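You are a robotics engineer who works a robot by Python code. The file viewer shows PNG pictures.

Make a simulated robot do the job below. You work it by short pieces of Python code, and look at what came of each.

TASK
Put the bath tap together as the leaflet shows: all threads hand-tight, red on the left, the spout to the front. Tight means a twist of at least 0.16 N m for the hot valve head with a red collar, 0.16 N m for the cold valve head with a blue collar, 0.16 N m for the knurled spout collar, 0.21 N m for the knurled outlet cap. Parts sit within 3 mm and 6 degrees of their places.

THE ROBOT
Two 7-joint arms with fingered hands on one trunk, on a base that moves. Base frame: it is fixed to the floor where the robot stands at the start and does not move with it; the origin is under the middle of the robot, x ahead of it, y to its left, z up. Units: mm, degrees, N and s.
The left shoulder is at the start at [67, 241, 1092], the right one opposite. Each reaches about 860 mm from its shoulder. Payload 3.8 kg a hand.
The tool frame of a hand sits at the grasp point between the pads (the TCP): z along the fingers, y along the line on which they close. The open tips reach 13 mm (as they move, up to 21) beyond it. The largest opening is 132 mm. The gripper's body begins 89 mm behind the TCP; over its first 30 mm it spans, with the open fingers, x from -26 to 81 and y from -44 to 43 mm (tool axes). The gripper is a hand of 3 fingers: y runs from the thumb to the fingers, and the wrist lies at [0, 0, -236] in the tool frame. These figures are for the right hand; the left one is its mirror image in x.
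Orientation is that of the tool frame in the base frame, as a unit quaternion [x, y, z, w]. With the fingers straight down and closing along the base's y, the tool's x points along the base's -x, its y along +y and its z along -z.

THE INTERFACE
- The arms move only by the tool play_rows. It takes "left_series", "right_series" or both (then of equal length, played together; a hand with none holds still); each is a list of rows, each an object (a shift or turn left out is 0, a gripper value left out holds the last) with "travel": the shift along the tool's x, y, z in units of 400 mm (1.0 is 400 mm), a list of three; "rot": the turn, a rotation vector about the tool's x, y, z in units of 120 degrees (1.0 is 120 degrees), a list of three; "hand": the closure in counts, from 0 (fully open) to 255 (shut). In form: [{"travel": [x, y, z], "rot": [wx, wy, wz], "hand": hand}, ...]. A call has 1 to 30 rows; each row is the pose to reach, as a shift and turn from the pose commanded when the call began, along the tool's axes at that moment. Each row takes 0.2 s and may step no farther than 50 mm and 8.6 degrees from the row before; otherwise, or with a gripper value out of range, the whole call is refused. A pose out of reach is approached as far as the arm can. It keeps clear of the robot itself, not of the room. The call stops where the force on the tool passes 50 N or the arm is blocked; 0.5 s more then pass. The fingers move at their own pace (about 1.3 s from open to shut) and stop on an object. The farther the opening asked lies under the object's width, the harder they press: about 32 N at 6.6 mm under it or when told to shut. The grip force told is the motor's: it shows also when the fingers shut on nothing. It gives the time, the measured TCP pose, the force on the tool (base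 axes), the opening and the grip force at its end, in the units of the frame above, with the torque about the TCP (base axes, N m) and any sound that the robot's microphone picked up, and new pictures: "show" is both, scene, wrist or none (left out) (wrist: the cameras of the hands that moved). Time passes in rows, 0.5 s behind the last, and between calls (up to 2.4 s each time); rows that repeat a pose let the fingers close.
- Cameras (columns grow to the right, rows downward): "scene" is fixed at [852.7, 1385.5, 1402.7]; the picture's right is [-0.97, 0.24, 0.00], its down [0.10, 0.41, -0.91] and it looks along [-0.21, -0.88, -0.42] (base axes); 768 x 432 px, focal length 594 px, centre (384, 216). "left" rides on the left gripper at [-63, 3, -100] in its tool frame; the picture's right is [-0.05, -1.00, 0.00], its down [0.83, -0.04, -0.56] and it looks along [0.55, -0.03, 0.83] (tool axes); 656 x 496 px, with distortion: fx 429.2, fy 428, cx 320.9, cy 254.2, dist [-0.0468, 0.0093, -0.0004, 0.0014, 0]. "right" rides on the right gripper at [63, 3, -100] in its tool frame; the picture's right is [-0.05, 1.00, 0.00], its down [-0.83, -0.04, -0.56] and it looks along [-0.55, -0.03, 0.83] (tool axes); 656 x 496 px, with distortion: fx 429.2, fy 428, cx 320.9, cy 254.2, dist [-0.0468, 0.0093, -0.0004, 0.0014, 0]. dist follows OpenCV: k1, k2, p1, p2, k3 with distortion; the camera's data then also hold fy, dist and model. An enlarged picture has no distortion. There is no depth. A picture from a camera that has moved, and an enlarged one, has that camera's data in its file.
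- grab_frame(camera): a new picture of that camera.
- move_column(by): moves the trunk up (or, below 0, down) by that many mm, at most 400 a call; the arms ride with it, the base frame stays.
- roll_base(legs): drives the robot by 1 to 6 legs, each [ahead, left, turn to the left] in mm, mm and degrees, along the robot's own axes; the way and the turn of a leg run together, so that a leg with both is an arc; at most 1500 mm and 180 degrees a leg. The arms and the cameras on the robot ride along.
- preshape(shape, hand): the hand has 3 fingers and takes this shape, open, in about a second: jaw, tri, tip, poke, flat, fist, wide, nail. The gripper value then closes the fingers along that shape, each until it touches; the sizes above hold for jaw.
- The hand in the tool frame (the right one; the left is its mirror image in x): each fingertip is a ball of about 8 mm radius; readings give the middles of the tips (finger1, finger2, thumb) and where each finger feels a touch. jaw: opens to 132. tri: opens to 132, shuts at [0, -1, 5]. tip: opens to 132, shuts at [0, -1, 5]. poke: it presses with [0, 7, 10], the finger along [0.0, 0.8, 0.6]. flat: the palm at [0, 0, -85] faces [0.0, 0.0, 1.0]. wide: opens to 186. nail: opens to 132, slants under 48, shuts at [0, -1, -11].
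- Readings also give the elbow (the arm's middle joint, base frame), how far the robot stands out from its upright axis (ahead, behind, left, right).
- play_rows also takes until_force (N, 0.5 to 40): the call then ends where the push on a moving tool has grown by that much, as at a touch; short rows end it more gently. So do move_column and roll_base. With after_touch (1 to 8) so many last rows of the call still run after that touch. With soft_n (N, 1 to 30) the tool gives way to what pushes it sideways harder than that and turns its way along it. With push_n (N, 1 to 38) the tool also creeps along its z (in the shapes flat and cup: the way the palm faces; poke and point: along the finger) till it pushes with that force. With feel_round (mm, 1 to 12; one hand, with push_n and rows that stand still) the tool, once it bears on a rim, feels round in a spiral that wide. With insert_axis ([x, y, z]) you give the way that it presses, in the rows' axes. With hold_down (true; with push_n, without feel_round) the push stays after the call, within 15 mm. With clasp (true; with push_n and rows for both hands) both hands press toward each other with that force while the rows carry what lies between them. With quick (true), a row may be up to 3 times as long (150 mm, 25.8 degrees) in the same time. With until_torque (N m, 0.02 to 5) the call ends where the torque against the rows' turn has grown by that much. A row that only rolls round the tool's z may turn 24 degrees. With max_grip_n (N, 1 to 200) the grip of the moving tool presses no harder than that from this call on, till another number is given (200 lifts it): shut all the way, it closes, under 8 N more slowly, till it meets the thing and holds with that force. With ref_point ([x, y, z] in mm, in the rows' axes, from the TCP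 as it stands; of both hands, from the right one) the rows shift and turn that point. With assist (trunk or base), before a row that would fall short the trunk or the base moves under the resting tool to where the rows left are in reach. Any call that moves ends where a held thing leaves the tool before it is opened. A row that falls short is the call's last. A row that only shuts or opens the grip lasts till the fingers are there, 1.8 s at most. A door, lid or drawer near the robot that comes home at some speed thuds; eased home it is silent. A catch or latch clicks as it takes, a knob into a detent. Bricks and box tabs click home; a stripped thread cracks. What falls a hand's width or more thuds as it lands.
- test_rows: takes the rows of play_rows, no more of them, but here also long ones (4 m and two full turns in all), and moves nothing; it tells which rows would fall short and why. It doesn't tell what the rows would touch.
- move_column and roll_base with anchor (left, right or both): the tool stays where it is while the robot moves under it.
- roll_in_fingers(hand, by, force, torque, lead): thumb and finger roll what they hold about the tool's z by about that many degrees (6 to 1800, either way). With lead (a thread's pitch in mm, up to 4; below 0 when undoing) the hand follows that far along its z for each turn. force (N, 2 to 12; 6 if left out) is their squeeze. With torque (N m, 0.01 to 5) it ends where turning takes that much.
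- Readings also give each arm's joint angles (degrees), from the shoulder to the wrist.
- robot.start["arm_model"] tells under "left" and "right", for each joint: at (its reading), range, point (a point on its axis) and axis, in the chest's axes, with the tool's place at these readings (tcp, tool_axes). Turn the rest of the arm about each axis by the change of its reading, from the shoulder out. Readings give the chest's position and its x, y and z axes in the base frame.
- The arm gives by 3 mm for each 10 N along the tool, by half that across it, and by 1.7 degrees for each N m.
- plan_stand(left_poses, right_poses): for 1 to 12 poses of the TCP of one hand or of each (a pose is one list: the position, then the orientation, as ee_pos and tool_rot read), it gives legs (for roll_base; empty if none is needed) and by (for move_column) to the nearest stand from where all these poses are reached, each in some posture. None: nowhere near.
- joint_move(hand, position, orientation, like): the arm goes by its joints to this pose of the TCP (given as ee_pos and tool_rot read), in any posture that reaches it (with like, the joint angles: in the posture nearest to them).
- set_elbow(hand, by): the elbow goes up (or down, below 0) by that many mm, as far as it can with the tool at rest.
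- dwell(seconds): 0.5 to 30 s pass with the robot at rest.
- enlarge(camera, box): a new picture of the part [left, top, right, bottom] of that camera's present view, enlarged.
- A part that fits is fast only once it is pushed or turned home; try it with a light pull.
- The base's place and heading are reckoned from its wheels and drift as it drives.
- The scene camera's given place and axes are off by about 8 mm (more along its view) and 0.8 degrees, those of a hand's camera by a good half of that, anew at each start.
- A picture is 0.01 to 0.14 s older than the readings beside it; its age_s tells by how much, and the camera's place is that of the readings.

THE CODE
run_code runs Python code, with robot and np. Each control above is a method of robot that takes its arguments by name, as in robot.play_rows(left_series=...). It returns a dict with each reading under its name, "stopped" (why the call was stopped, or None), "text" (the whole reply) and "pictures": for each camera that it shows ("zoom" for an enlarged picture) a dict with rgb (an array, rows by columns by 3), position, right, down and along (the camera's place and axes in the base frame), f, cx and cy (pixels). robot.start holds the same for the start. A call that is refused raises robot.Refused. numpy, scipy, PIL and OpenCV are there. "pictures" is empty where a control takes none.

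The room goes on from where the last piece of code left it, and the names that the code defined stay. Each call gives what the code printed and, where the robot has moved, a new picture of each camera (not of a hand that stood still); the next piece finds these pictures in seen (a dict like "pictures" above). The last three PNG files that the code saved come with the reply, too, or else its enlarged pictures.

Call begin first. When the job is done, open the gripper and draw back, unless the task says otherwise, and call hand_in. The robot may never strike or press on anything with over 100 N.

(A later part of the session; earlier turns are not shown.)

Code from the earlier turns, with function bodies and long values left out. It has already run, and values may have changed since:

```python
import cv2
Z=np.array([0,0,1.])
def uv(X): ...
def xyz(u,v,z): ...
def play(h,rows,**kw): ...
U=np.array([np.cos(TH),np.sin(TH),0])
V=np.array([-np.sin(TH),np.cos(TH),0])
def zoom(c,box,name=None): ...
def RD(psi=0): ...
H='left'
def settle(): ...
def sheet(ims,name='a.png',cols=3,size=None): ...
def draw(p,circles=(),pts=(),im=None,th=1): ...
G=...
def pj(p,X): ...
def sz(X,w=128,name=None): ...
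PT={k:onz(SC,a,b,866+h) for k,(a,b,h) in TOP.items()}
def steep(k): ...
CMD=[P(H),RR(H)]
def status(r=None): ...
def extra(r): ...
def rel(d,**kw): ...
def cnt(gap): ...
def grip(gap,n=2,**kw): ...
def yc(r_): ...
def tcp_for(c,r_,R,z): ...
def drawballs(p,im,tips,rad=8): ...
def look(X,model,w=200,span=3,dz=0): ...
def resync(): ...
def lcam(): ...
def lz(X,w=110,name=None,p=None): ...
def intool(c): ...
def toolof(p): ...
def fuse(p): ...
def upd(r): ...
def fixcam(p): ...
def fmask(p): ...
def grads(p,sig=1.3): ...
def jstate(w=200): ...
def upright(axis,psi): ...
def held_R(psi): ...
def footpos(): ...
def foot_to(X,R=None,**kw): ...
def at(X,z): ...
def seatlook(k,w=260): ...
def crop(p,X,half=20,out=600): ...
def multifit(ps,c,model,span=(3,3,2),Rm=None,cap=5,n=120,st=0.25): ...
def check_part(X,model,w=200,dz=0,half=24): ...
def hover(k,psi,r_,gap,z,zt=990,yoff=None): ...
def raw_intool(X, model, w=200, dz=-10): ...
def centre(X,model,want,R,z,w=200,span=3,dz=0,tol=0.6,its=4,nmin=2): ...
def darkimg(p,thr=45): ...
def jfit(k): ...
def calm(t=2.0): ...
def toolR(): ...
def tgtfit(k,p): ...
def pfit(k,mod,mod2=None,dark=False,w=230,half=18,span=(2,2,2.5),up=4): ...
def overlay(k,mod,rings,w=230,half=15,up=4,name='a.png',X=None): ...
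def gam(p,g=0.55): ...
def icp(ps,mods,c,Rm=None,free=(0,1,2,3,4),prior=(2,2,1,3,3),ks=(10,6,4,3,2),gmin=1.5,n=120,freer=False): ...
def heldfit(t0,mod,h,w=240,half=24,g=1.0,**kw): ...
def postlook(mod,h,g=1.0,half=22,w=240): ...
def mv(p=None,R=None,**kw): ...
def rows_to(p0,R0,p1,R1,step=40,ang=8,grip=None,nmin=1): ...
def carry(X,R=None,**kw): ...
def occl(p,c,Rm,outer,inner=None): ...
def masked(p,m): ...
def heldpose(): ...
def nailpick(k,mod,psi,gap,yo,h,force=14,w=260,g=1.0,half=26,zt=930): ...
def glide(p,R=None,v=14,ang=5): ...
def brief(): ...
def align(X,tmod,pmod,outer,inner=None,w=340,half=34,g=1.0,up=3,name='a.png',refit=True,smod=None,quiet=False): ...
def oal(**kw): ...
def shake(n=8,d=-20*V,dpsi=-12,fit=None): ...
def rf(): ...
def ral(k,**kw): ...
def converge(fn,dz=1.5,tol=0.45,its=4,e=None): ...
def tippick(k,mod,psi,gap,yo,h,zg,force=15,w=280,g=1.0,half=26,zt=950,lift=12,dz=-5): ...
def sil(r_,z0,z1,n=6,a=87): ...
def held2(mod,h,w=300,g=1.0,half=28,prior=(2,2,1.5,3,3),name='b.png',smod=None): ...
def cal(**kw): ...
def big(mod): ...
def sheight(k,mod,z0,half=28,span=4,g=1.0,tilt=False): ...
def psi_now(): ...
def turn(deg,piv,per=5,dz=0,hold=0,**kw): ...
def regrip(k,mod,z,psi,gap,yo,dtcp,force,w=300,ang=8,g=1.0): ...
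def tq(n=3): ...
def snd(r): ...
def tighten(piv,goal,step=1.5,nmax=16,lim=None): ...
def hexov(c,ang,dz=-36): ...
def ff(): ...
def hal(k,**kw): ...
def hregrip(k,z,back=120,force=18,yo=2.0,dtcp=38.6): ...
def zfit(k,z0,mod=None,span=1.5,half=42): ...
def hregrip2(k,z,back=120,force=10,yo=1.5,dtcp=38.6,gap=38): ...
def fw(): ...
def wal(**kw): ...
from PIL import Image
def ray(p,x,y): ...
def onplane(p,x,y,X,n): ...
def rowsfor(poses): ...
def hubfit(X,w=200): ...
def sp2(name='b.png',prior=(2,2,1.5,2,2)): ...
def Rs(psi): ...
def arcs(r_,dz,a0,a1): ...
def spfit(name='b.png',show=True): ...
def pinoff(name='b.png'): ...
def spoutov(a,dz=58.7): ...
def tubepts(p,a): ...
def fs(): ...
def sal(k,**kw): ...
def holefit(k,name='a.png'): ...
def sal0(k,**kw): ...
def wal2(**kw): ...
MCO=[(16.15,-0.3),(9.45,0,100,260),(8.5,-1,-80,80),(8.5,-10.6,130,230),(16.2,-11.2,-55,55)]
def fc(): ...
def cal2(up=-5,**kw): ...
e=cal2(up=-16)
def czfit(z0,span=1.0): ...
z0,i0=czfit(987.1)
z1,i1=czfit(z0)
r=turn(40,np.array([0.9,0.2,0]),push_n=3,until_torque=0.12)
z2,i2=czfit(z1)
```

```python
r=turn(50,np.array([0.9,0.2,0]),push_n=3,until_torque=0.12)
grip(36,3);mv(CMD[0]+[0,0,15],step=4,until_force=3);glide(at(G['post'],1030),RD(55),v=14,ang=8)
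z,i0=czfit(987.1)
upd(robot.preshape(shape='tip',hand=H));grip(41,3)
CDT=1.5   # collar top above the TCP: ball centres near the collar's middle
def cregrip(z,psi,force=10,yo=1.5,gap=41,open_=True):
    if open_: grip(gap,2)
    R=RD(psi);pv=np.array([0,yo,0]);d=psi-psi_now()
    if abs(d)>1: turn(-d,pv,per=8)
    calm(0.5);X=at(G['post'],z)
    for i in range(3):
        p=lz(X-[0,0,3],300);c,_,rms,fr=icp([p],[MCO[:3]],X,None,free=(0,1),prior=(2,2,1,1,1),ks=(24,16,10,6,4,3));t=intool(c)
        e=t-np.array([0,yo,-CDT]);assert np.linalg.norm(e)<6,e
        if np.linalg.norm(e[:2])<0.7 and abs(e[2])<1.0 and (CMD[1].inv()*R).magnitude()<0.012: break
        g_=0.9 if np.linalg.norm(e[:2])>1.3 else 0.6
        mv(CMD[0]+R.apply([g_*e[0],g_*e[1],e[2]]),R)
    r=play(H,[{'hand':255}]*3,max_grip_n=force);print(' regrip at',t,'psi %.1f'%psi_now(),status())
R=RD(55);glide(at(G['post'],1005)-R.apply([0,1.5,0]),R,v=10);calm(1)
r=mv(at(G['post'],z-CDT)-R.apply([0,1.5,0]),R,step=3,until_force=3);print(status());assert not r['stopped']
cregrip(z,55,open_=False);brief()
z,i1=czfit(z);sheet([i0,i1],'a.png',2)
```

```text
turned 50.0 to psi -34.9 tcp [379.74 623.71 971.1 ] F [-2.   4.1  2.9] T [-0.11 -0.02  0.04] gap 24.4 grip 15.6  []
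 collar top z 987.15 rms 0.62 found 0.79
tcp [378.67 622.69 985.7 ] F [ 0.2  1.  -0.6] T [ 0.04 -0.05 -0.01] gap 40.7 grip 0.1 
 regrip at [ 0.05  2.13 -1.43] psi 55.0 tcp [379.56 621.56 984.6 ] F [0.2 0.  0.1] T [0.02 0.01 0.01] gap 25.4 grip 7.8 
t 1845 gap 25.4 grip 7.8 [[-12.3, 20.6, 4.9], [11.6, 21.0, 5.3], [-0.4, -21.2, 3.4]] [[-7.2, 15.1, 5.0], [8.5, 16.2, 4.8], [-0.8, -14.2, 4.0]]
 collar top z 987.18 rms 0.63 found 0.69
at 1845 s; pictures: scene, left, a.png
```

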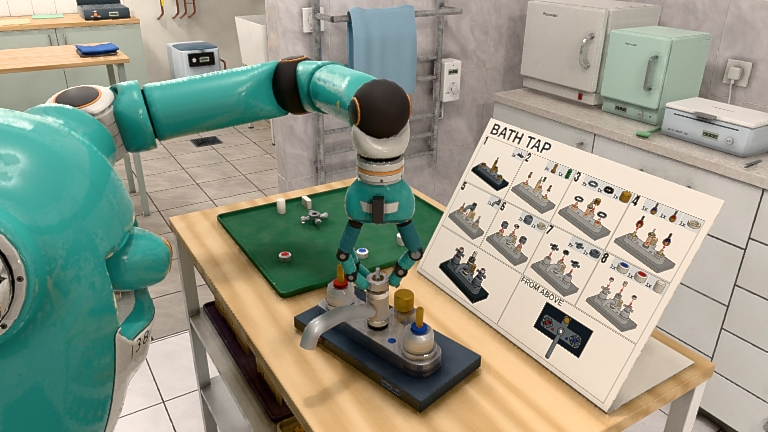

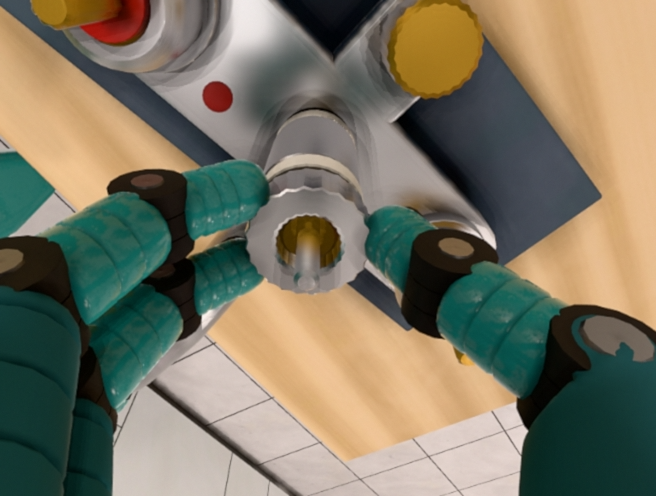

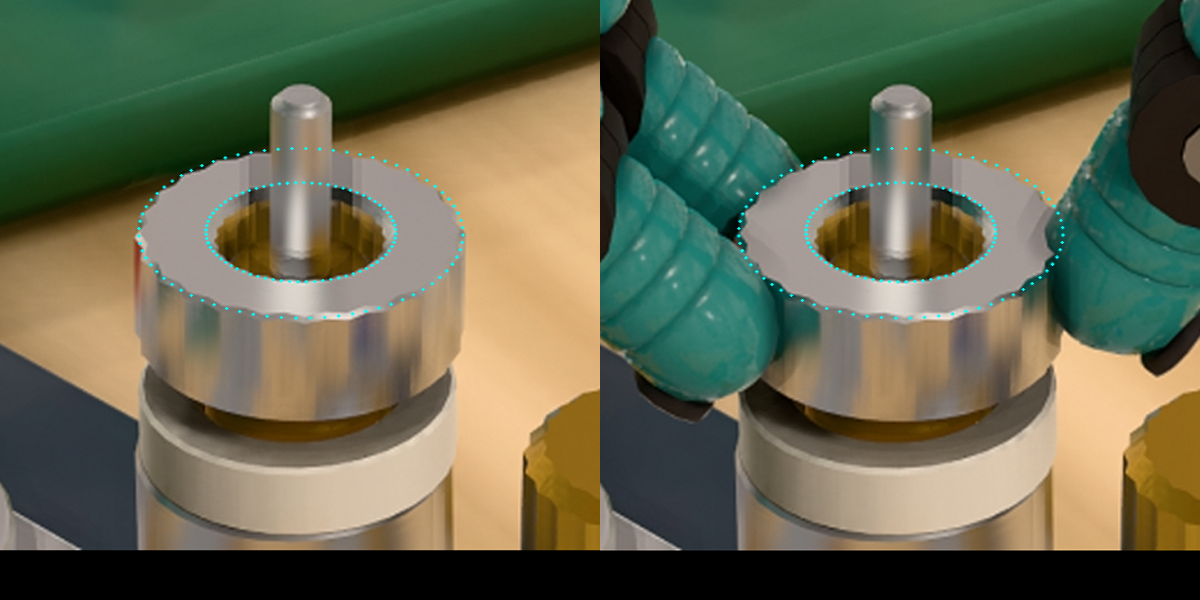

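```python
CDT=0.0
for i in range(4):
    r=turn(145,np.array([0,1.5,0]),push_n=2.5,until_torque=0.10)
    if r['stopped']: break
    z,i1=czfit(z-0.7)
    cregrip(z,55)
brief();z,i1=czfit(z)
Xn=spoutov(13.55)[0][2];ps=crop(sz(Xn),Xn,45)
sheet([i1,draw(ps,pts=tubepts(ps,13.55))],'a.png',2)
```

```text
turned 145.0 to psi -90.0 tcp [382.34 621.38 985.  ] F [1.1 4.1 1.2] T [-0.01 -0.02  0.01] gap 25.4 grip 10.0  []
 collar top z 986.57 rms 0.57 found 0.66
turned -145.0 to psi 55.0 tcp [378.51 621.9  982.8 ] F [-0.5 -0.1 -0.4] T [0.01 0.01 0.01] gap 41.7 grip 0.1  []
 regrip at [-0.09  0.73  0.14] psi 55.0 tcp [380.41 621.59 986.  ] F [ 0.2  0.5 -0.3] T [-0.03 -0.02  0.03] gap 25.8 grip 7.6 
turned 144.7 to psi -89.8 tcp [381.95 623.09 984.1 ] F [-1.4  3.   1.6] T [ 0.02  0.06 -0.01] gap 25.5 grip 10.1  []
 collar top z 986.00 rms 0.64 found 0.69
turned -144.8 to psi 55.0 tcp [380.63 622.26 983.9 ] F [ 0.6  0.6 -0.5] T [-0.03  0.01  0.01] gap 40.6 grip 0.1  []
 regrip at [0.11 1.2  0.14] psi 55.0 tcp [380.32 620.99 985.7 ] F [-0.1  1.   0.3] T [ 0.01 -0.02 -0.01] gap 24.8 grip 7.2 
turned 145.2 to psi -90.2 tcp [383.1  621.77 984.7 ] F [0.3 3.7 3. ] T [0.03 0.05 0.06] gap 24.7 grip 10.2  []
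 collar top z 985.37 rms 0.59 found 0.67
turned -145.2 to psi 55.0 tcp [379.4  622.03 984.4 ] F [ 0.6 -0.4  0.7] T [-0.05 -0.01  0.02] gap 39.6 grip 0.0  []
 regrip at [-0.14  1.08 -0.19] psi 55.0 tcp [378.83 621.59 985.  ] F [ 0.8  0.2 -0.5] T [-0.03 -0.02 -0.03] gap 23.2 grip 7.1 
turned 145.2 to psi -90.2 tcp [381.29 622.04 985.1 ] F [0.  3.2 0.4] T [-0.03 -0.02 -0.01] gap 23.4 grip 10.1  []
 collar top z 984.77 rms 0.57 found 0.68
turned -145.2 to psi 55.0 tcp [379.46 622.85 982.6 ] F [ 0.5 -0.1 -0.5] T [0.   0.02 0.  ] gap 40.6 grip 0.0  []
 regrip at [-0.54  1.49  0.41] psi 55.0 tcp [379.37 621.62 983.9 ] F [-0.9  0.2 -1.1] T [ 0.01 -0.04 -0.02] gap 23.5 grip 7.7 
t 1906 gap 23.5 grip 7.7 [[-11.1, 19.8, 5.2], [11.7, 21.0, 6.1], [0.2, -20.9, 4.1]] [[-7.8, 14.1, 4.6], [8.6, 15.7, 5.8], [-0.3, -13.9, 4.6]]
 collar top z 984.75 rms 0.57 found 0.72
at 1906 s; pictures: scene, a.png
```

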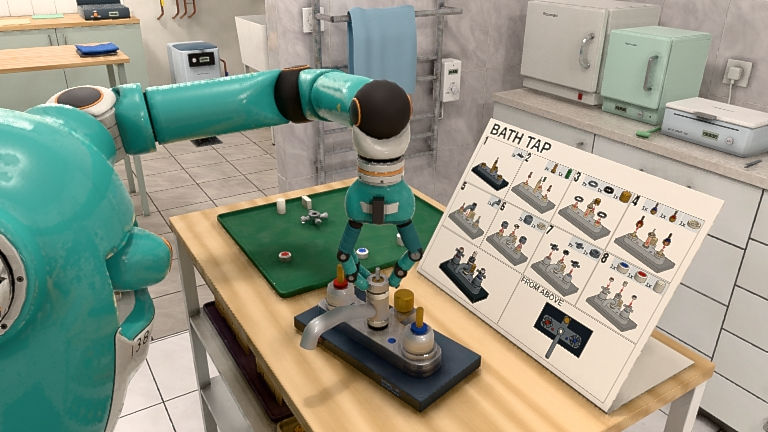

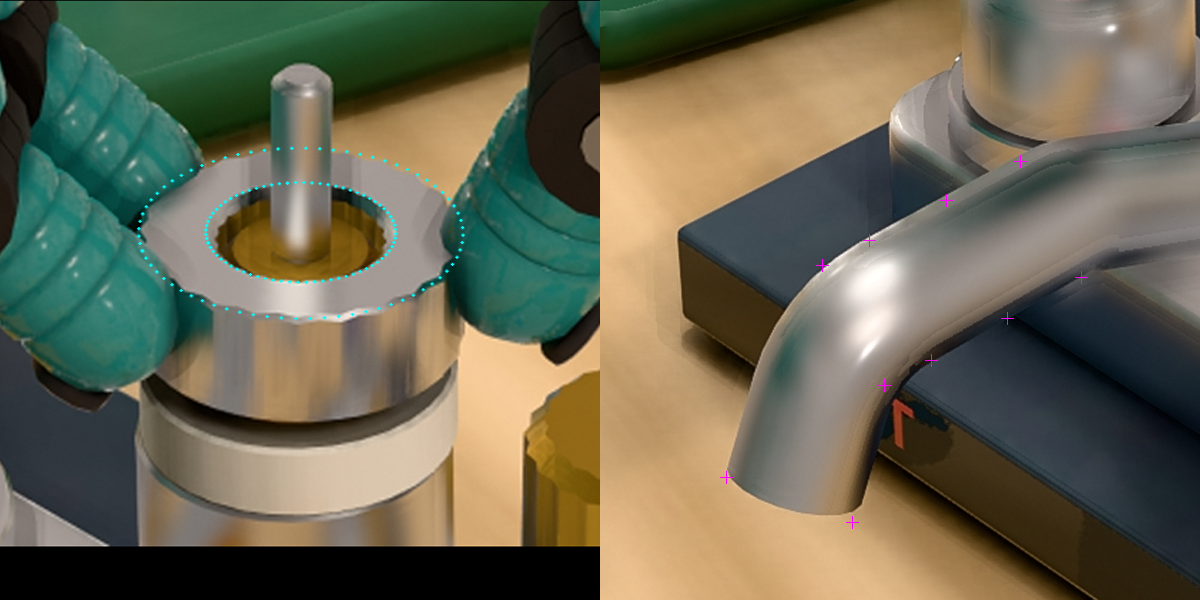

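```python
NZ=spoutov(13.55)[0][4]
def nozimg(): return crop(sz(NZ+[0,0,8],w=70),NZ+[0,0,8],30,600)['rgb'].astype(np.uint8)
NZREF=nozimg()
def nozshift():
    a=nozimg()
    def m(im):
        im=im.astype(float);return cv2.GaussianBlur(((im[...,0]-im[...,2])/(im.sum(2)+1)<0.09).astype(np.float32),(0,0),2)
    T_=m(NZREF)[250:450,170:430];res=cv2.matchTemplate(m(a),T_,cv2.TM_SQDIFF);_,_,loc,_=cv2.minMaxLoc(res)
    d=np.array([loc[0]-170,loc[1]-250]);p_=crop(sz(NZ+[0,0,8],w=70),NZ+[0,0,8],30,600);j=pj(p_,spoutov(14.55)[0][4][None])[0]-pj(p_,NZ[None])[0]
    print(' nozzle shift px',d,'yaw change %.2f deg'%(d@j/(j@j)));return d@j/(j@j)
for i in range(6):
    r=turn(145 if z>982.6 else 70,np.array([0,1.5,0]),push_n=2.5,until_torque=0.10)
    y=nozshift()
    if r['stopped'] or abs(y)>1 or r['left_wrist_torque'][2]>0.1: break
    z,i1=czfit(z-0.5)
    cregrip(z,55)
brief();print(tq(2),psi_now());z,i1=czfit(z)
ps=crop(sz(Xn),Xn,45)
sheet([i1,draw(ps,pts=tubepts(ps,13.55))],'a.png',2)
```

```text
turned 145.1 to psi -90.1 tcp [382.62 622.24 984.1 ] F [-0.1  2.6  3.7] T [ 0.   -0.02  0.05] gap 23.1 grip 10.2  []
 nozzle shift px [-1  0] yaw change -0.05 deg
 collar top z 984.18 rms 0.54 found 0.68
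turned -145.1 to psi 55.0 tcp [378.73 622.88 983.  ] F [-0.8 -0.9 -0.1] T [0.   0.   0.03] gap 39.9 grip 0.1  []
 regrip at [-0.31  1.77  0.14] psi 54.9 tcp [378.83 622.22 983.8 ] F [ 0.6 -0.4  0.1] T [-0.04  0.01  0.01] gap 24.0 grip 10.2 
turned 144.8 to psi -89.8 tcp [382.65 622.33 982.5 ] F [0.4 3.3 1.7] T [0.02 0.   0.03] gap 24.8 grip 10.3  []
 nozzle shift px [-1 -1] yaw change -0.08 deg
 collar top z 983.56 rms 0.57 found 0.66
turned -144.8 to psi 55.0 tcp [377.94 621.46 982.7 ] F [ 0.8 -0.1 -0.5] T [ 0.   -0.01 -0.01] gap 40.0 grip 0.1  []
 regrip at [-0.5   1.49  0.23] psi 55.0 tcp [379.8  622.95 983.8 ] F [ 0.3 -0.6  1. ] T [ 0.03 -0.01 -0.01] gap 23.9 grip 7.5 
turned 113.4 to psi -58.4 tcp [382.52 623.22 982.7 ] F [0.6 0.8 0.9] T [0.02 0.04 0.  ] gap 23.9 grip 9.7 STOP: stopped in row 24 (left hand): the torque grew by the amount asked; the commanded pose is now the measured one []
 nozzle shift px [-2 -1] yaw change -0.13 deg
t 1942 gap 23.9 grip 9.7 [[-12.3, 19.0, 4.6], [12.7, 20.5, 5.0], [0.1, -19.9, 3.4]] [[-8.3, 15.1, 4.6], [7.3, 15.8, 5.0], [0.2, -14.6, 3.4]]
(array([ 0.01, -0.01,  0.01]), array([-0.15,  1.05,  0.  ])) -58.38434662289444
 collar top z 983.04 rms 0.60 found 0.42
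at 1943 s; pictures: scene, left, a.png
```

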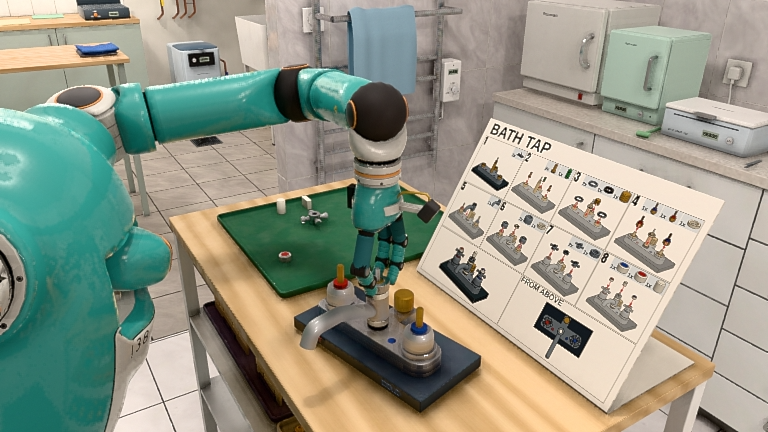

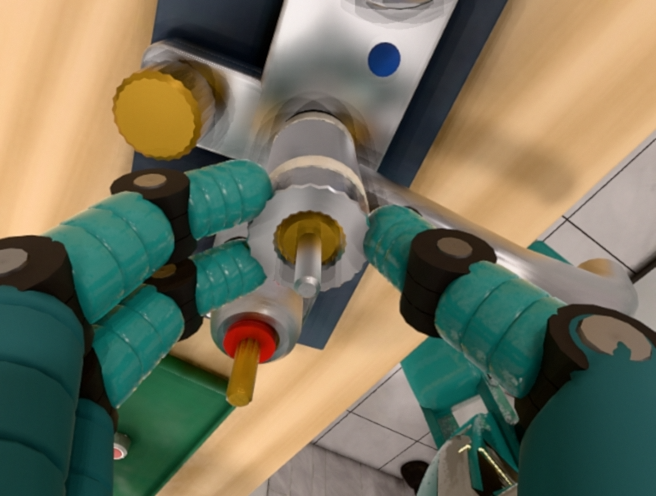

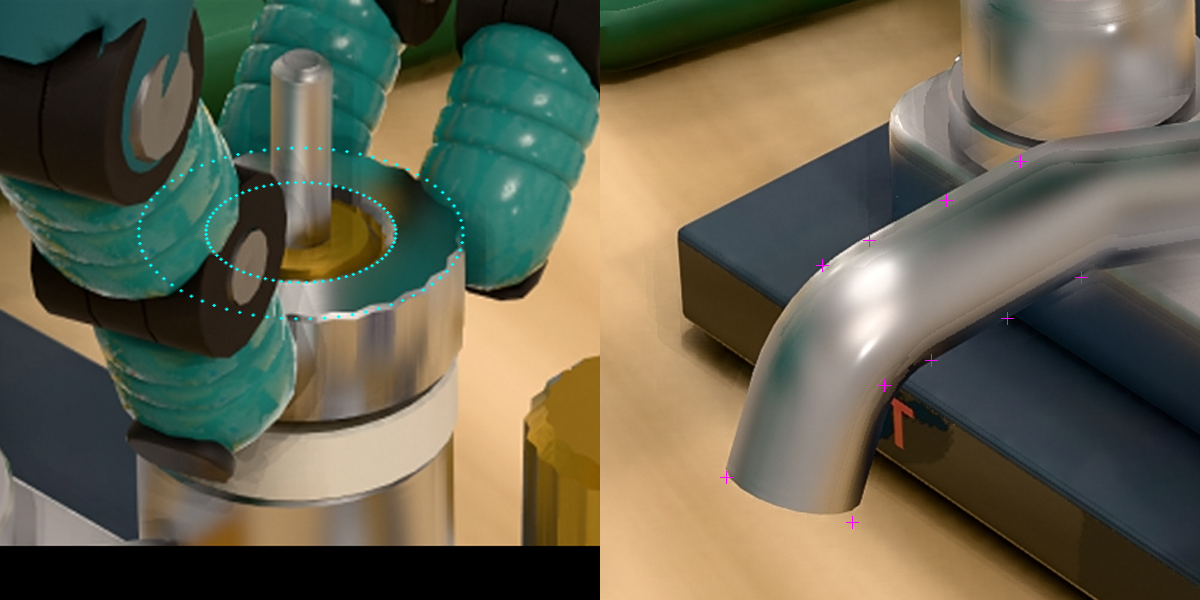

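```python
cregrip(983.05,60,force=22);r=play(H,[{'hand':255}]*2,max_grip_n=22);print(status());brief()
z,i0=czfit(983.05)
T=tighten(np.array([0,1.5,0]),0.235,step=2,nmax=14);brief()
print(tq(4));nozshift();z,i1=czfit(z)
sheet([i0,i1],'a.png',2)
```

```text
turned -118.4 to psi 60.0 tcp [379.79 624.85 982.7 ] F [-0.4  0.2 -0.2] T [-0.02 -0.02 -0.02] gap 40.9 grip 0.1  []
 regrip at [ 0.26  0.89 -0.16] psi 59.8 tcp [379.11 621.49 982.2 ] F [-1.7  0.6 -0.7] T [-0.02 -0.01 -0.12] gap 24.1 grip 22.3 
tcp [379.08 621.4  982.2 ] F [-1.5  0.8 -0.2] T [ 0.03  0.   -0.08] gap 24.1 grip 22.0 
t 1951 gap 24.1 grip 22.0 [[-12.2, 17.6, 5.5], [12.3, 20.0, 5.1], [0.0, -19.4, 4.2]] [[-8.3, 14.5, 4.6], [9.3, 14.6, 4.7], [-1.0, -15.5, 4.2]]
 collar top z 983.08 rms 0.57 found 0.70
cmd 57.8 read 58.2  Tz 0.04 then 0.010 F [-2.1   2.95 -0.9 ] grip 22 [] 
cmd 55.8 read 56.4  Tz 0.11 then 0.100 F [-2.3   3.1  -0.25] grip 22 [] 
cmd 53.8 read 54.5  Tz 0.16 then 0.170 F [-2.    3.65  0.65] grip 22 [] 
cmd 51.8 read 52.5  Tz 0.19 then 0.200 F [-3.    2.4  -0.55] grip 22 [] 
cmd 49.8 read 50.5  Tz 0.21 then 0.175 F [-2.15  1.4   0.2 ] grip 22 [] 
cmd 47.8 read 48.4  Tz 0.21 then 0.210 F [-0.75  3.25 -2.45] grip 22 [] 
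cmd 45.8 read 46.3  Tz 0.22 then 0.215 F [0.25 0.8  0.45] grip 22 [] 
cmd 43.8 read 44.1  Tz 0.26 then 0.245 F [-0.55  3.4   0.1 ] grip 22 [] 
t 1963 gap 23.9 grip 22.2 [[-12.0, 17.3, 3.8], [12.0, 19.4, 5.7], [0.0, -19.4, 4.2]] [[-8.1, 13.3, 4.8], [8.9, 14.9, 4.3], [-0.7, -14.2, 4.2]]
(array([0.02, 0.02, 0.22]), array([-1.4 ,  3.67, -0.03]))
 nozzle shift px [-4 -3] yaw change -0.29 deg
 collar top z 983.05 rms 0.65 found 0.70
at 1965 s; pictures: scene, left, a.png
```

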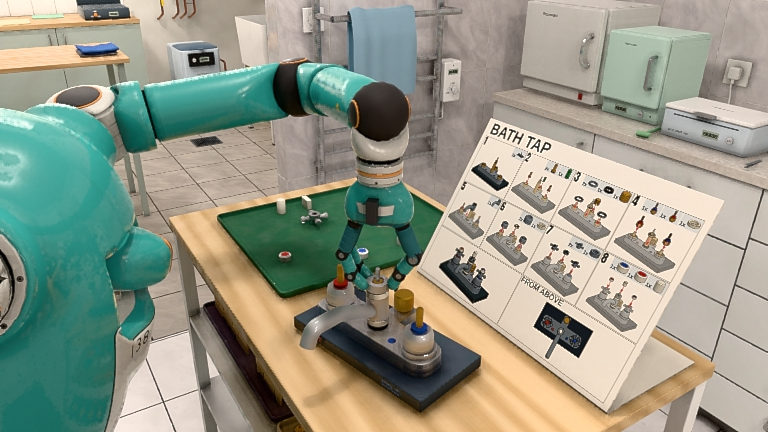

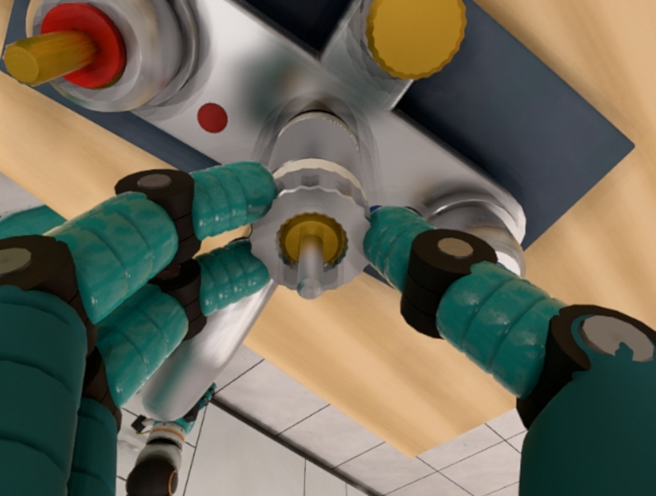

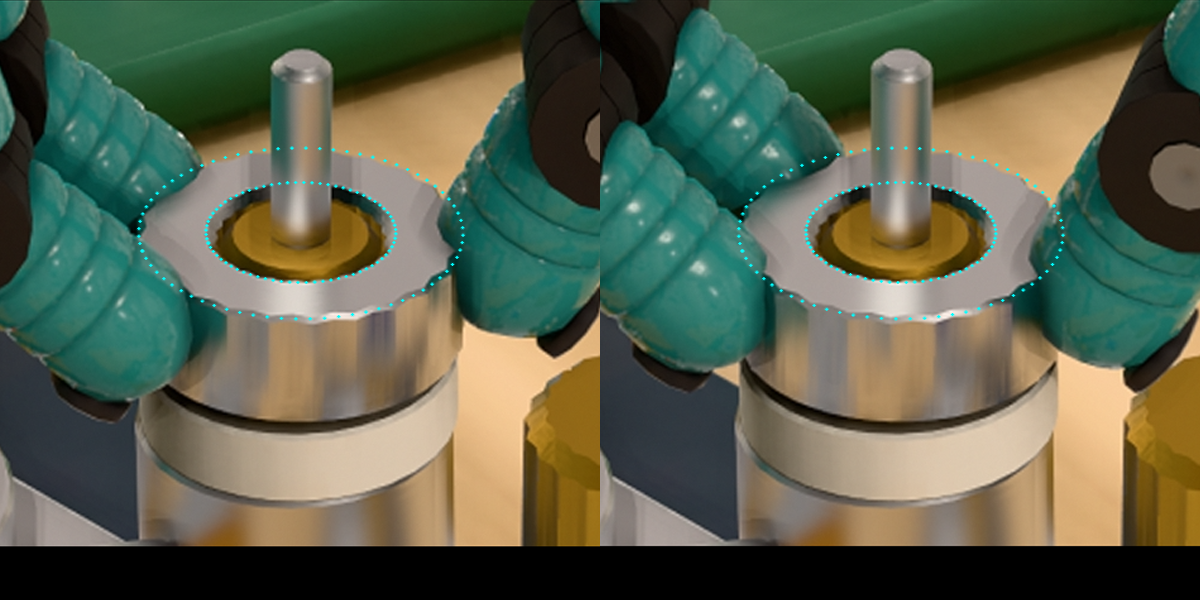

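```python
grip(41,3);print(status());calm(0.5)
mv(CMD[0]+[0,0,15],step=4,until_force=3);glide(at(CMD[0],1026),v=14)
glide(xyz(365,470,1005),RD(30),v=25)
nozshift()
Xh=PT['h2'];R=RD(0)
glide(xyz(290,260,950),R,v=25);glide(at(Xh,925)+10*U,R,v=25);calm(1.5)
p=lz(Xh-[0,0,8],260);s_=sz(Xh-[0,0,10],w=60)
A=crop(p,Xh-[0,0,8],36,800);B=crop(s_,Xh-[0,0,10],36,800)
sheet([A,B],'a.png',2,(800,800))
```

```text
tcp [379.59 620.39 982.9 ] F [ 0.1  0.  -0.7] T [0. 0. 0.] gap 40.5 grip 0.0 
 nozzle shift px [-4 -3] yaw change -0.29 deg
at 1979 s; pictures: scene, left, a.png
```

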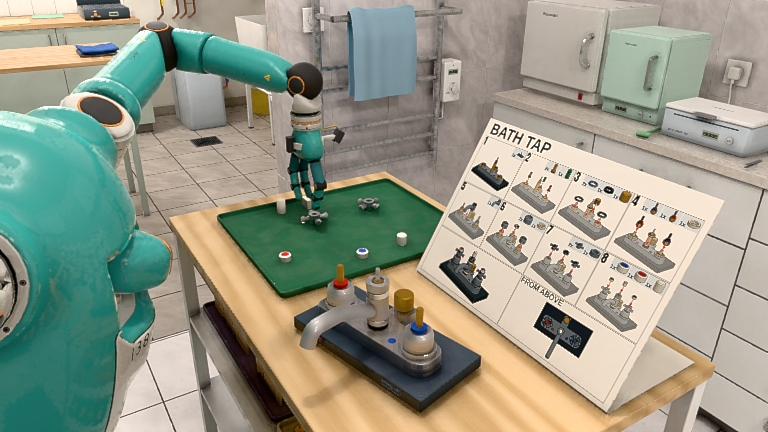

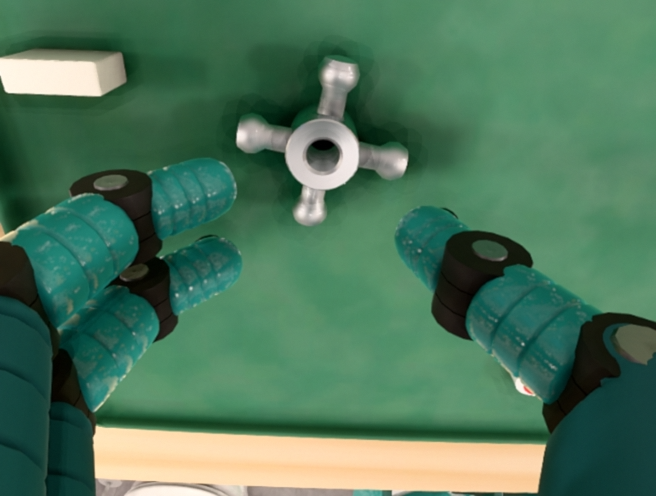

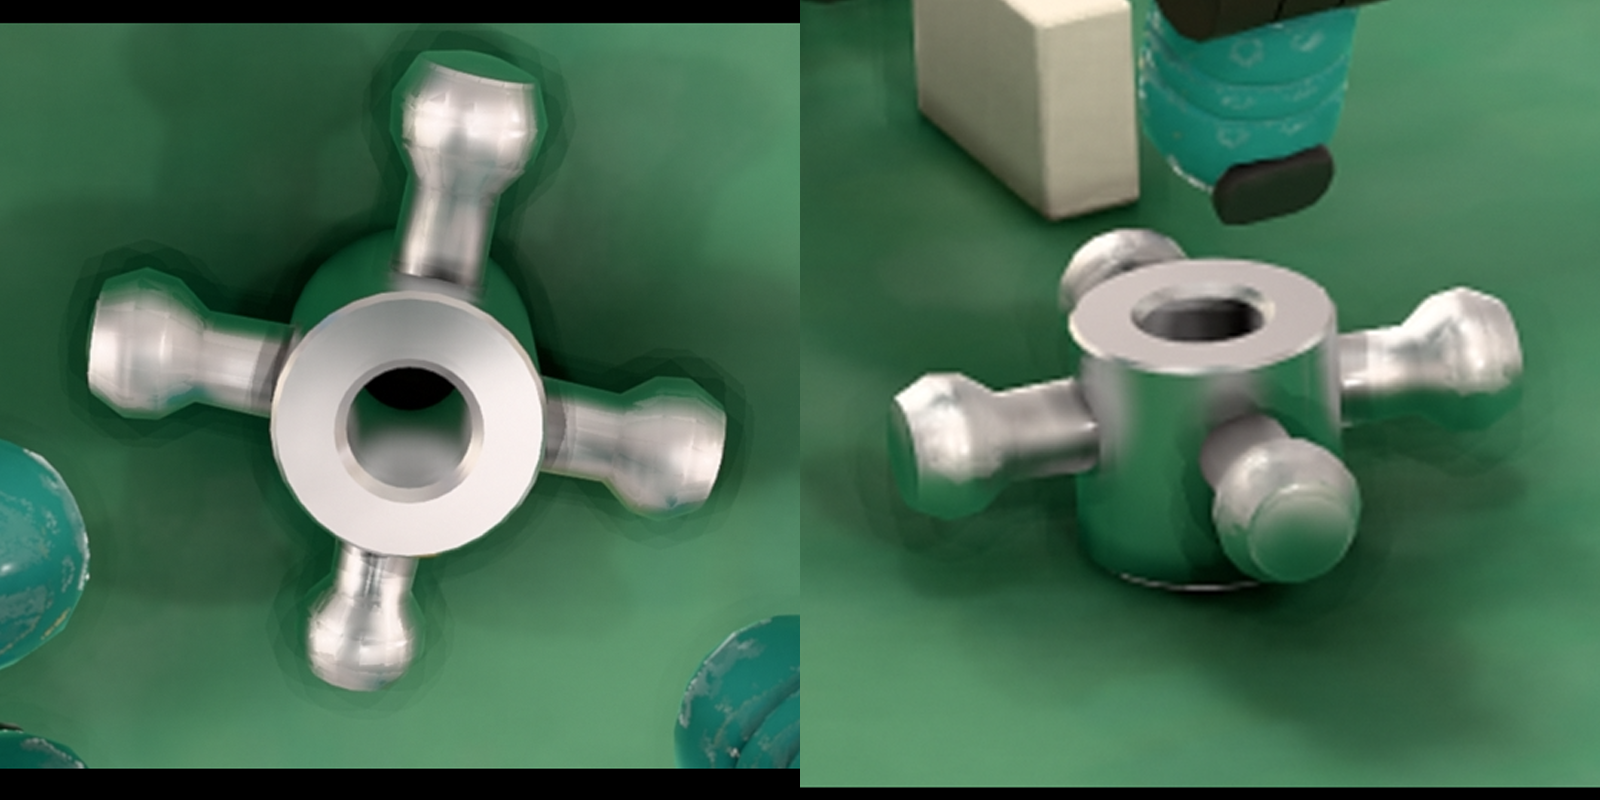

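```python
zz=zoom('scene',[530,295,594,331],None)['rgb'].astype(np.uint8)
z2=zoom('scene',[528,297,600,367],None)
Image.fromarray(z2['rgb'].astype(np.uint8)).save('l1.png');print(z2['rgb'].shape)
z3=zoom('scene',[436,238,500,302],None);Image.fromarray(z3['rgb'].astype(np.uint8)).save('l2.png');print(z3['rgb'].shape)
```

```text
(432, 768, 3)
(432, 768, 3)
at 1979 s; pictures: l1.png, l2.png
```

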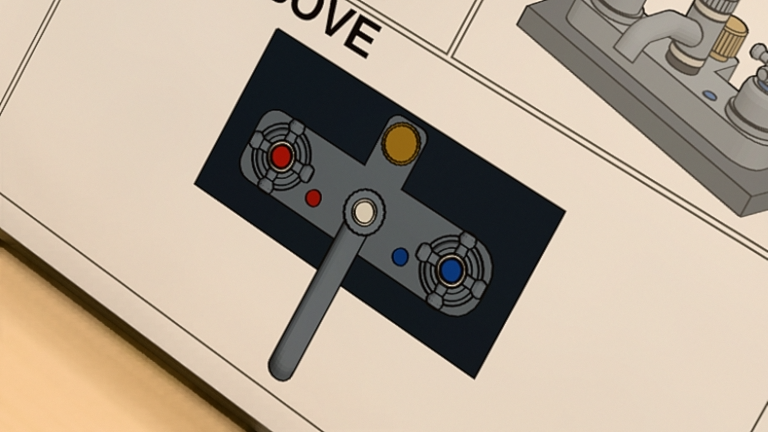

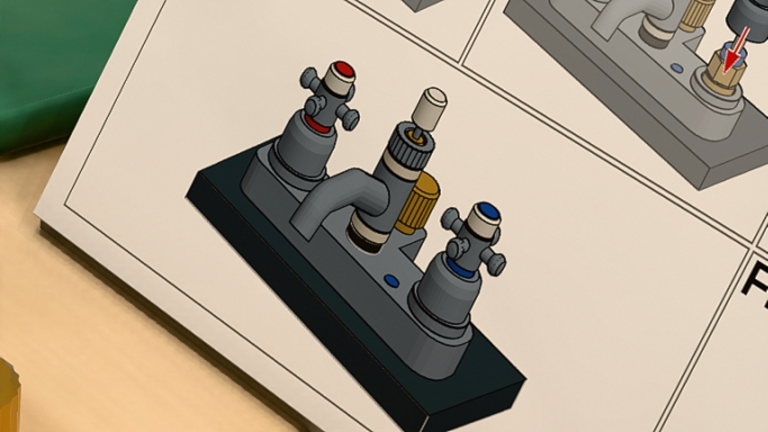

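```python
src=np.float32([[276,28],[566,211],[475,379],[194,183]]);Wd,Hd=230*4,118*4
Mh=cv2.getPerspectiveTransform(src,np.float32([[0,0],[Wd,0],[Wd,Hd],[0,Hd]])+40)
im=cv2.warpPerspective(z2['rgb'].astype(np.uint8),Mh,(Wd+80,Hd+380),flags=cv2.INTER_CUBIC)
im=(255*(im/255.)**0.6).astype(np.uint8)
Image.fromarray(im).save('l1.png')
z3=zoom('scene',[452,243,486,277],None);Image.fromarray((255*(z3['rgb']/255.)**0.7).astype(np.uint8)).save('l2.png')
```

```text
at 1979 s; pictures: l1.png, l2.png
```

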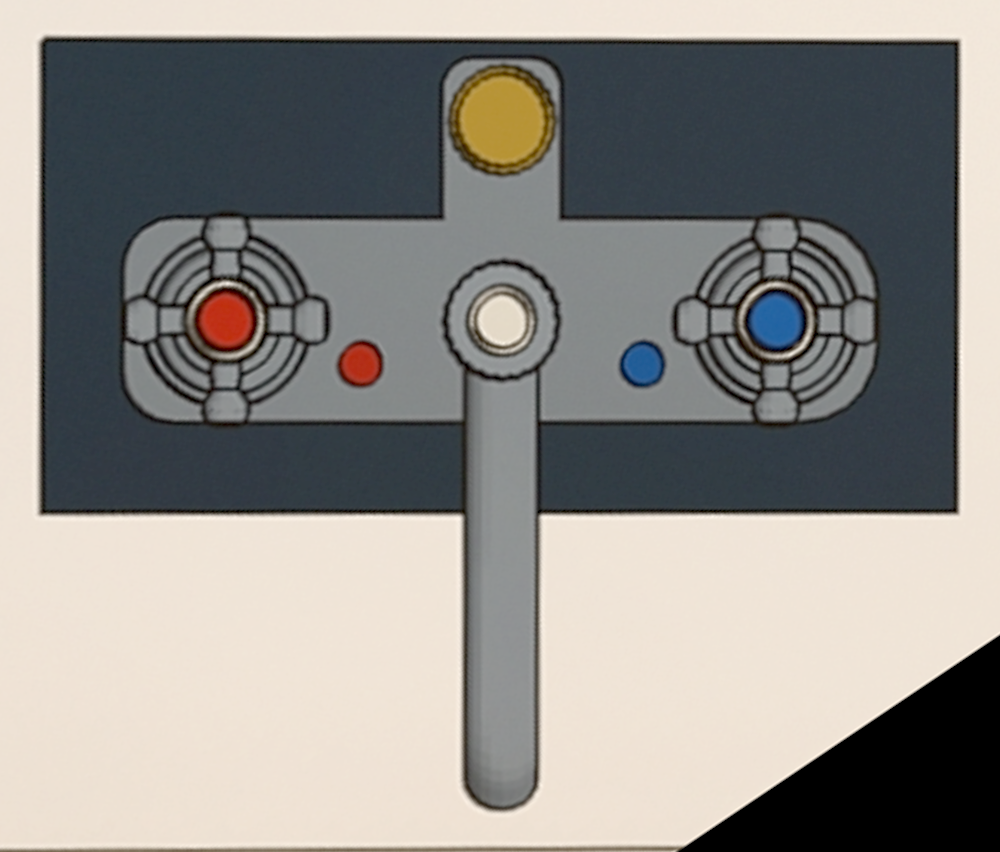

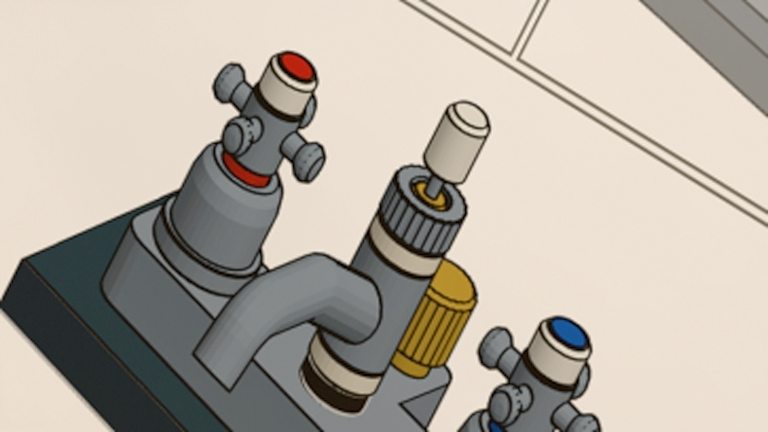

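```python
MH0=[(11.4,0),(6.5,0),(5.4,-1.1)]
c,sc=multifit([p,s_],Xh,[MH0,MH0[:2]],span=(2.5,2.5,1.5),st=0.25)
c,Rm,rms,fr=icp([p,s_],[MH0,MH0[:2]],c,None,free=(0,1,2),prior=(2,2,2,1,1),ks=(4,3,2));print(uv(c),rms,fr);PT['h2']=c
def tri2(p1,a,p2,b):
    o1,d1=ray(p1,*a);o2,d2=ray(p2,*b);t=np.linalg.lstsq(np.c_[d1,-d2],o2-o1,rcond=None)[0];return (o1+t[0]*d1+o2+t[1]*d2)/2
for a,b in (((362,625),(152,445)),((468,122),(665,353)),((662,445),(485,507))):
    X_=tri2(A,a,B,b);d_=uv(X_)-uv(c);print(d_,'r %.1f'%np.hypot(*d_[:2]),'ang %.1f'%np.degrees(np.arctan2(d_[1],d_[0])))
def armov(c,ang,Rm=None,dz=-8):
    Rm=np.eye(3) if Rm is None else Rm;n=Rm[:,2];out=[]
    for i in range(4):
        a=np.radians(ang+90*i);d=np.cos(a)*U+np.sin(a)*V;d=d-n*(d@n);d/=np.linalg.norm(d)
        Ra=np.c_[np.cross(n,d),n,d];out+=[(c+dz*n+d*29,4.3,(255,0,255),Ra),(c+dz*n+d*23.8,6.3,(255,0,255),Ra)]
    return out
def armang(p,c,a0,span=12,dz=-8,n=None):
    gx,gy=grads(p);best=[];n=Z if n is None else n;C=np.array(p['position'])
    for a in np.arange(a0-span,a0+span+0.01,0.25):
        S=[]
        for i in range(4):
            t=np.radians(a+90*i);d=np.cos(t)*U+np.sin(t)*V;d=d-n*(d@n);d/=np.linalg.norm(d);s_=0
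            for r_,ds in ((4.4,np.arange(13,18.1,0.5)),(6.3,np.arange(22.5,25.1,0.5))):
                Xs_=c+dz*n+ds[:,None]*d;w=np.cross(d,Xs_-C);w/=np.linalg.norm(w,axis=1,keepdims=True)
                for sg in (1,-1):
                    q=pj(p,Xs_+sg*r_*w).astype(np.float32);nn=pj(p,Xs_+sg*(r_+0.1)*w)-q;nn/=np.linalg.norm(nn,axis=1,keepdims=True)
                    g=np.linalg.norm(cv2.remap(gx,q[None,:,0],q[None,:,1],cv2.INTER_LINEAR)[0]*nn[:,:1]+cv2.remap(gy,q[None,:,0],q[None,:,1],cv2.INTER_LINEAR)[0]*nn[:,1:],axis=1)
                    s_+=(g/(g+4)).mean()/4
            S.append(s_)
        best.append((np.mean(S),a))
    s_,a=max(best);print(' arms at %.2f score %.2f'%(a,s_));return a
a=armang(p,c,-8)
sheet([draw(A,armov(c,a)+[(c,11.4),(c-[0,0,22.4],11.8)]),draw(B,armov(c,a)+[(c,11.4),(c-[0,0,22.4],11.8)])],'a.png',2,(800,800))
```

```text
[275.23 195.16 887.66] 0.5820132045615904 0.9316666666666666
[23.1  -3.43 -8.92] r 23.4 ang -8.4
[-24.14   3.9   -8.3 ] r 24.5 ang 170.8
[ 3.25 23.58 -8.78] r 23.8 ang 82.1
 arms at -14.00 score 0.53
at 1979 s; pictures: a.png
```

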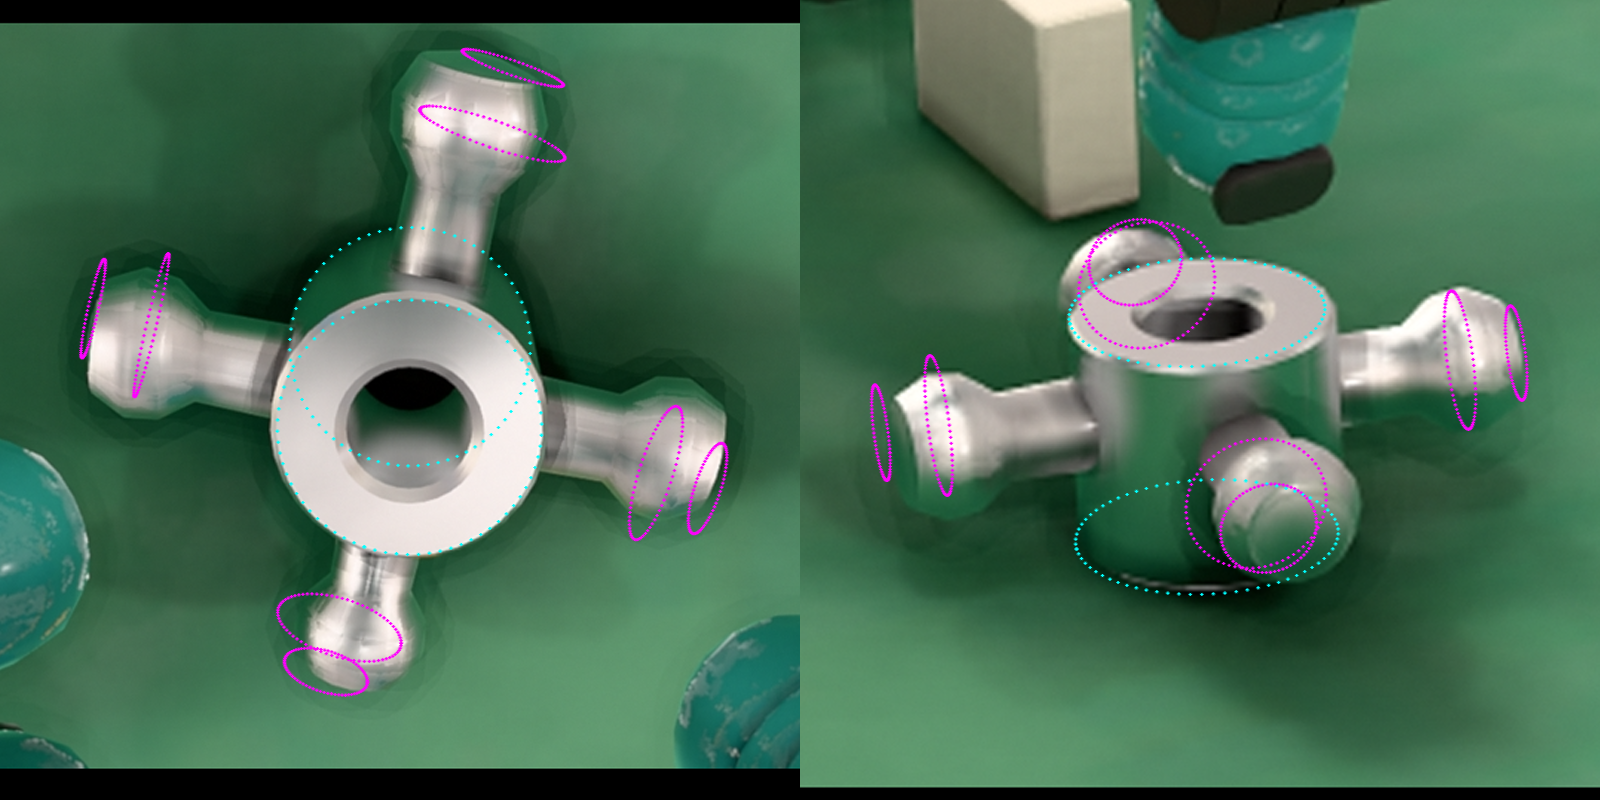

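```python
def armang(p,c,a0,n=None,dz=-5.0,thr=110):
    n=Z if n is None else n;th=np.radians(np.arange(0,360,0.5));rr=np.arange(15,27.5,0.25)
    e1=U-n*(U@n);e1/=np.linalg.norm(e1);e2=np.cross(n,e1)
    X_=c+dz*n+rr[:,None,None]*(np.cos(th)[None,:,None]*e1+np.sin(th)[None,:,None]*e2)
    q=pj(p,X_).astype(np.float32);im=cv2.remap(p['rgb'].astype(np.float32),q[...,0],q[...,1],cv2.INTER_LINEAR)
    w=((im[...,0]>thr)&(im[...,0]>0.85*im[...,1])).sum(0);out=[]
    for i in range(4):
        d=(np.degrees(th)-a0-90*i+180)%360-180;m=np.abs(d)<28
        out.append(a0+(w[m]*d[m]).sum()/max(w[m].sum(),1))
    print(' arms',np.round(out,1),'mean %.2f'%np.mean(out));return float(np.mean(out))
a=armang(p,c,-8)
MHD=[(11.6,-0.2),(6.5,0),(5.4,-1.1,-80,80)]
def hpick1(k,psi,yo=-5.5,gap=43):
    R=RD(psi);grip(gap,1);glide(at(PT[k],925)-R.apply([0,yo,0]),R,v=20,ang=8)
    glide(at(PT[k],905)-R.apply([0,yo,0]),R,v=14);calm(1.5)
    c,p=centre(PT[k],MHD,(0,yo),R,903,w=300,dz=-5,its=3,tol=0.8);PT[k]=c
    r=mv(at(c,883.2)-R.apply([0,yo,0]),R,step=2.5,until_force=2.5);print(status());assert not r['stopped'];settle()
    c,p=centre(PT[k],MHD,(0,yo),R,883.2,w=400,dz=-5,its=3,tol=0.7,nmin=1);brief();return c,p
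c,p=hpick1('h2',a+45)
sheet([draw(crop(p,c-[0,0,6],42),armov(c,a,dz=-8.5)),crop(sz(c-[0,0,6]),c-[0,0,6],45)],'a.png',2)
```

```text
arms [ -9.1  -6.8  -8.4 -11.2] mean -8.89
 seen [274.28 194.87 887.66] score 0.82 in tool [-1.43 -5.53 16.9 ]
 seen [275.2  194.98 887.66] score 0.82 in tool [ 1.4  -4.54 15.68]
 seen [275.   194.87 887.66] score 0.82 in tool [ 0.18 -5.15 15.23]
tcp [279.3  188.76 883.4 ] F [-0.1 -0.4 -0.5] T [ 0.01 -0.02  0.03] gap 42.5 grip 0.2 
 seen [273.83 194.57 887.66] score 0.77 in tool [-0.9  -6.36 -4.15]
 seen [274.58 194.07 887.66] score 0.75 in tool [ 0.35 -4.46 -4.65]
 seen [275.48 194.06 887.66] score 0.76 in tool [ 0.73 -4.57 -4.42]
t 1988 gap 42.5 grip 0.1 [[-12.1, 29.4, 5.3], [12.2, 29.3, 5.9], [0.4, -30.9, 4.4]] None
at 1988 s; pictures: scene, left, a.png
```

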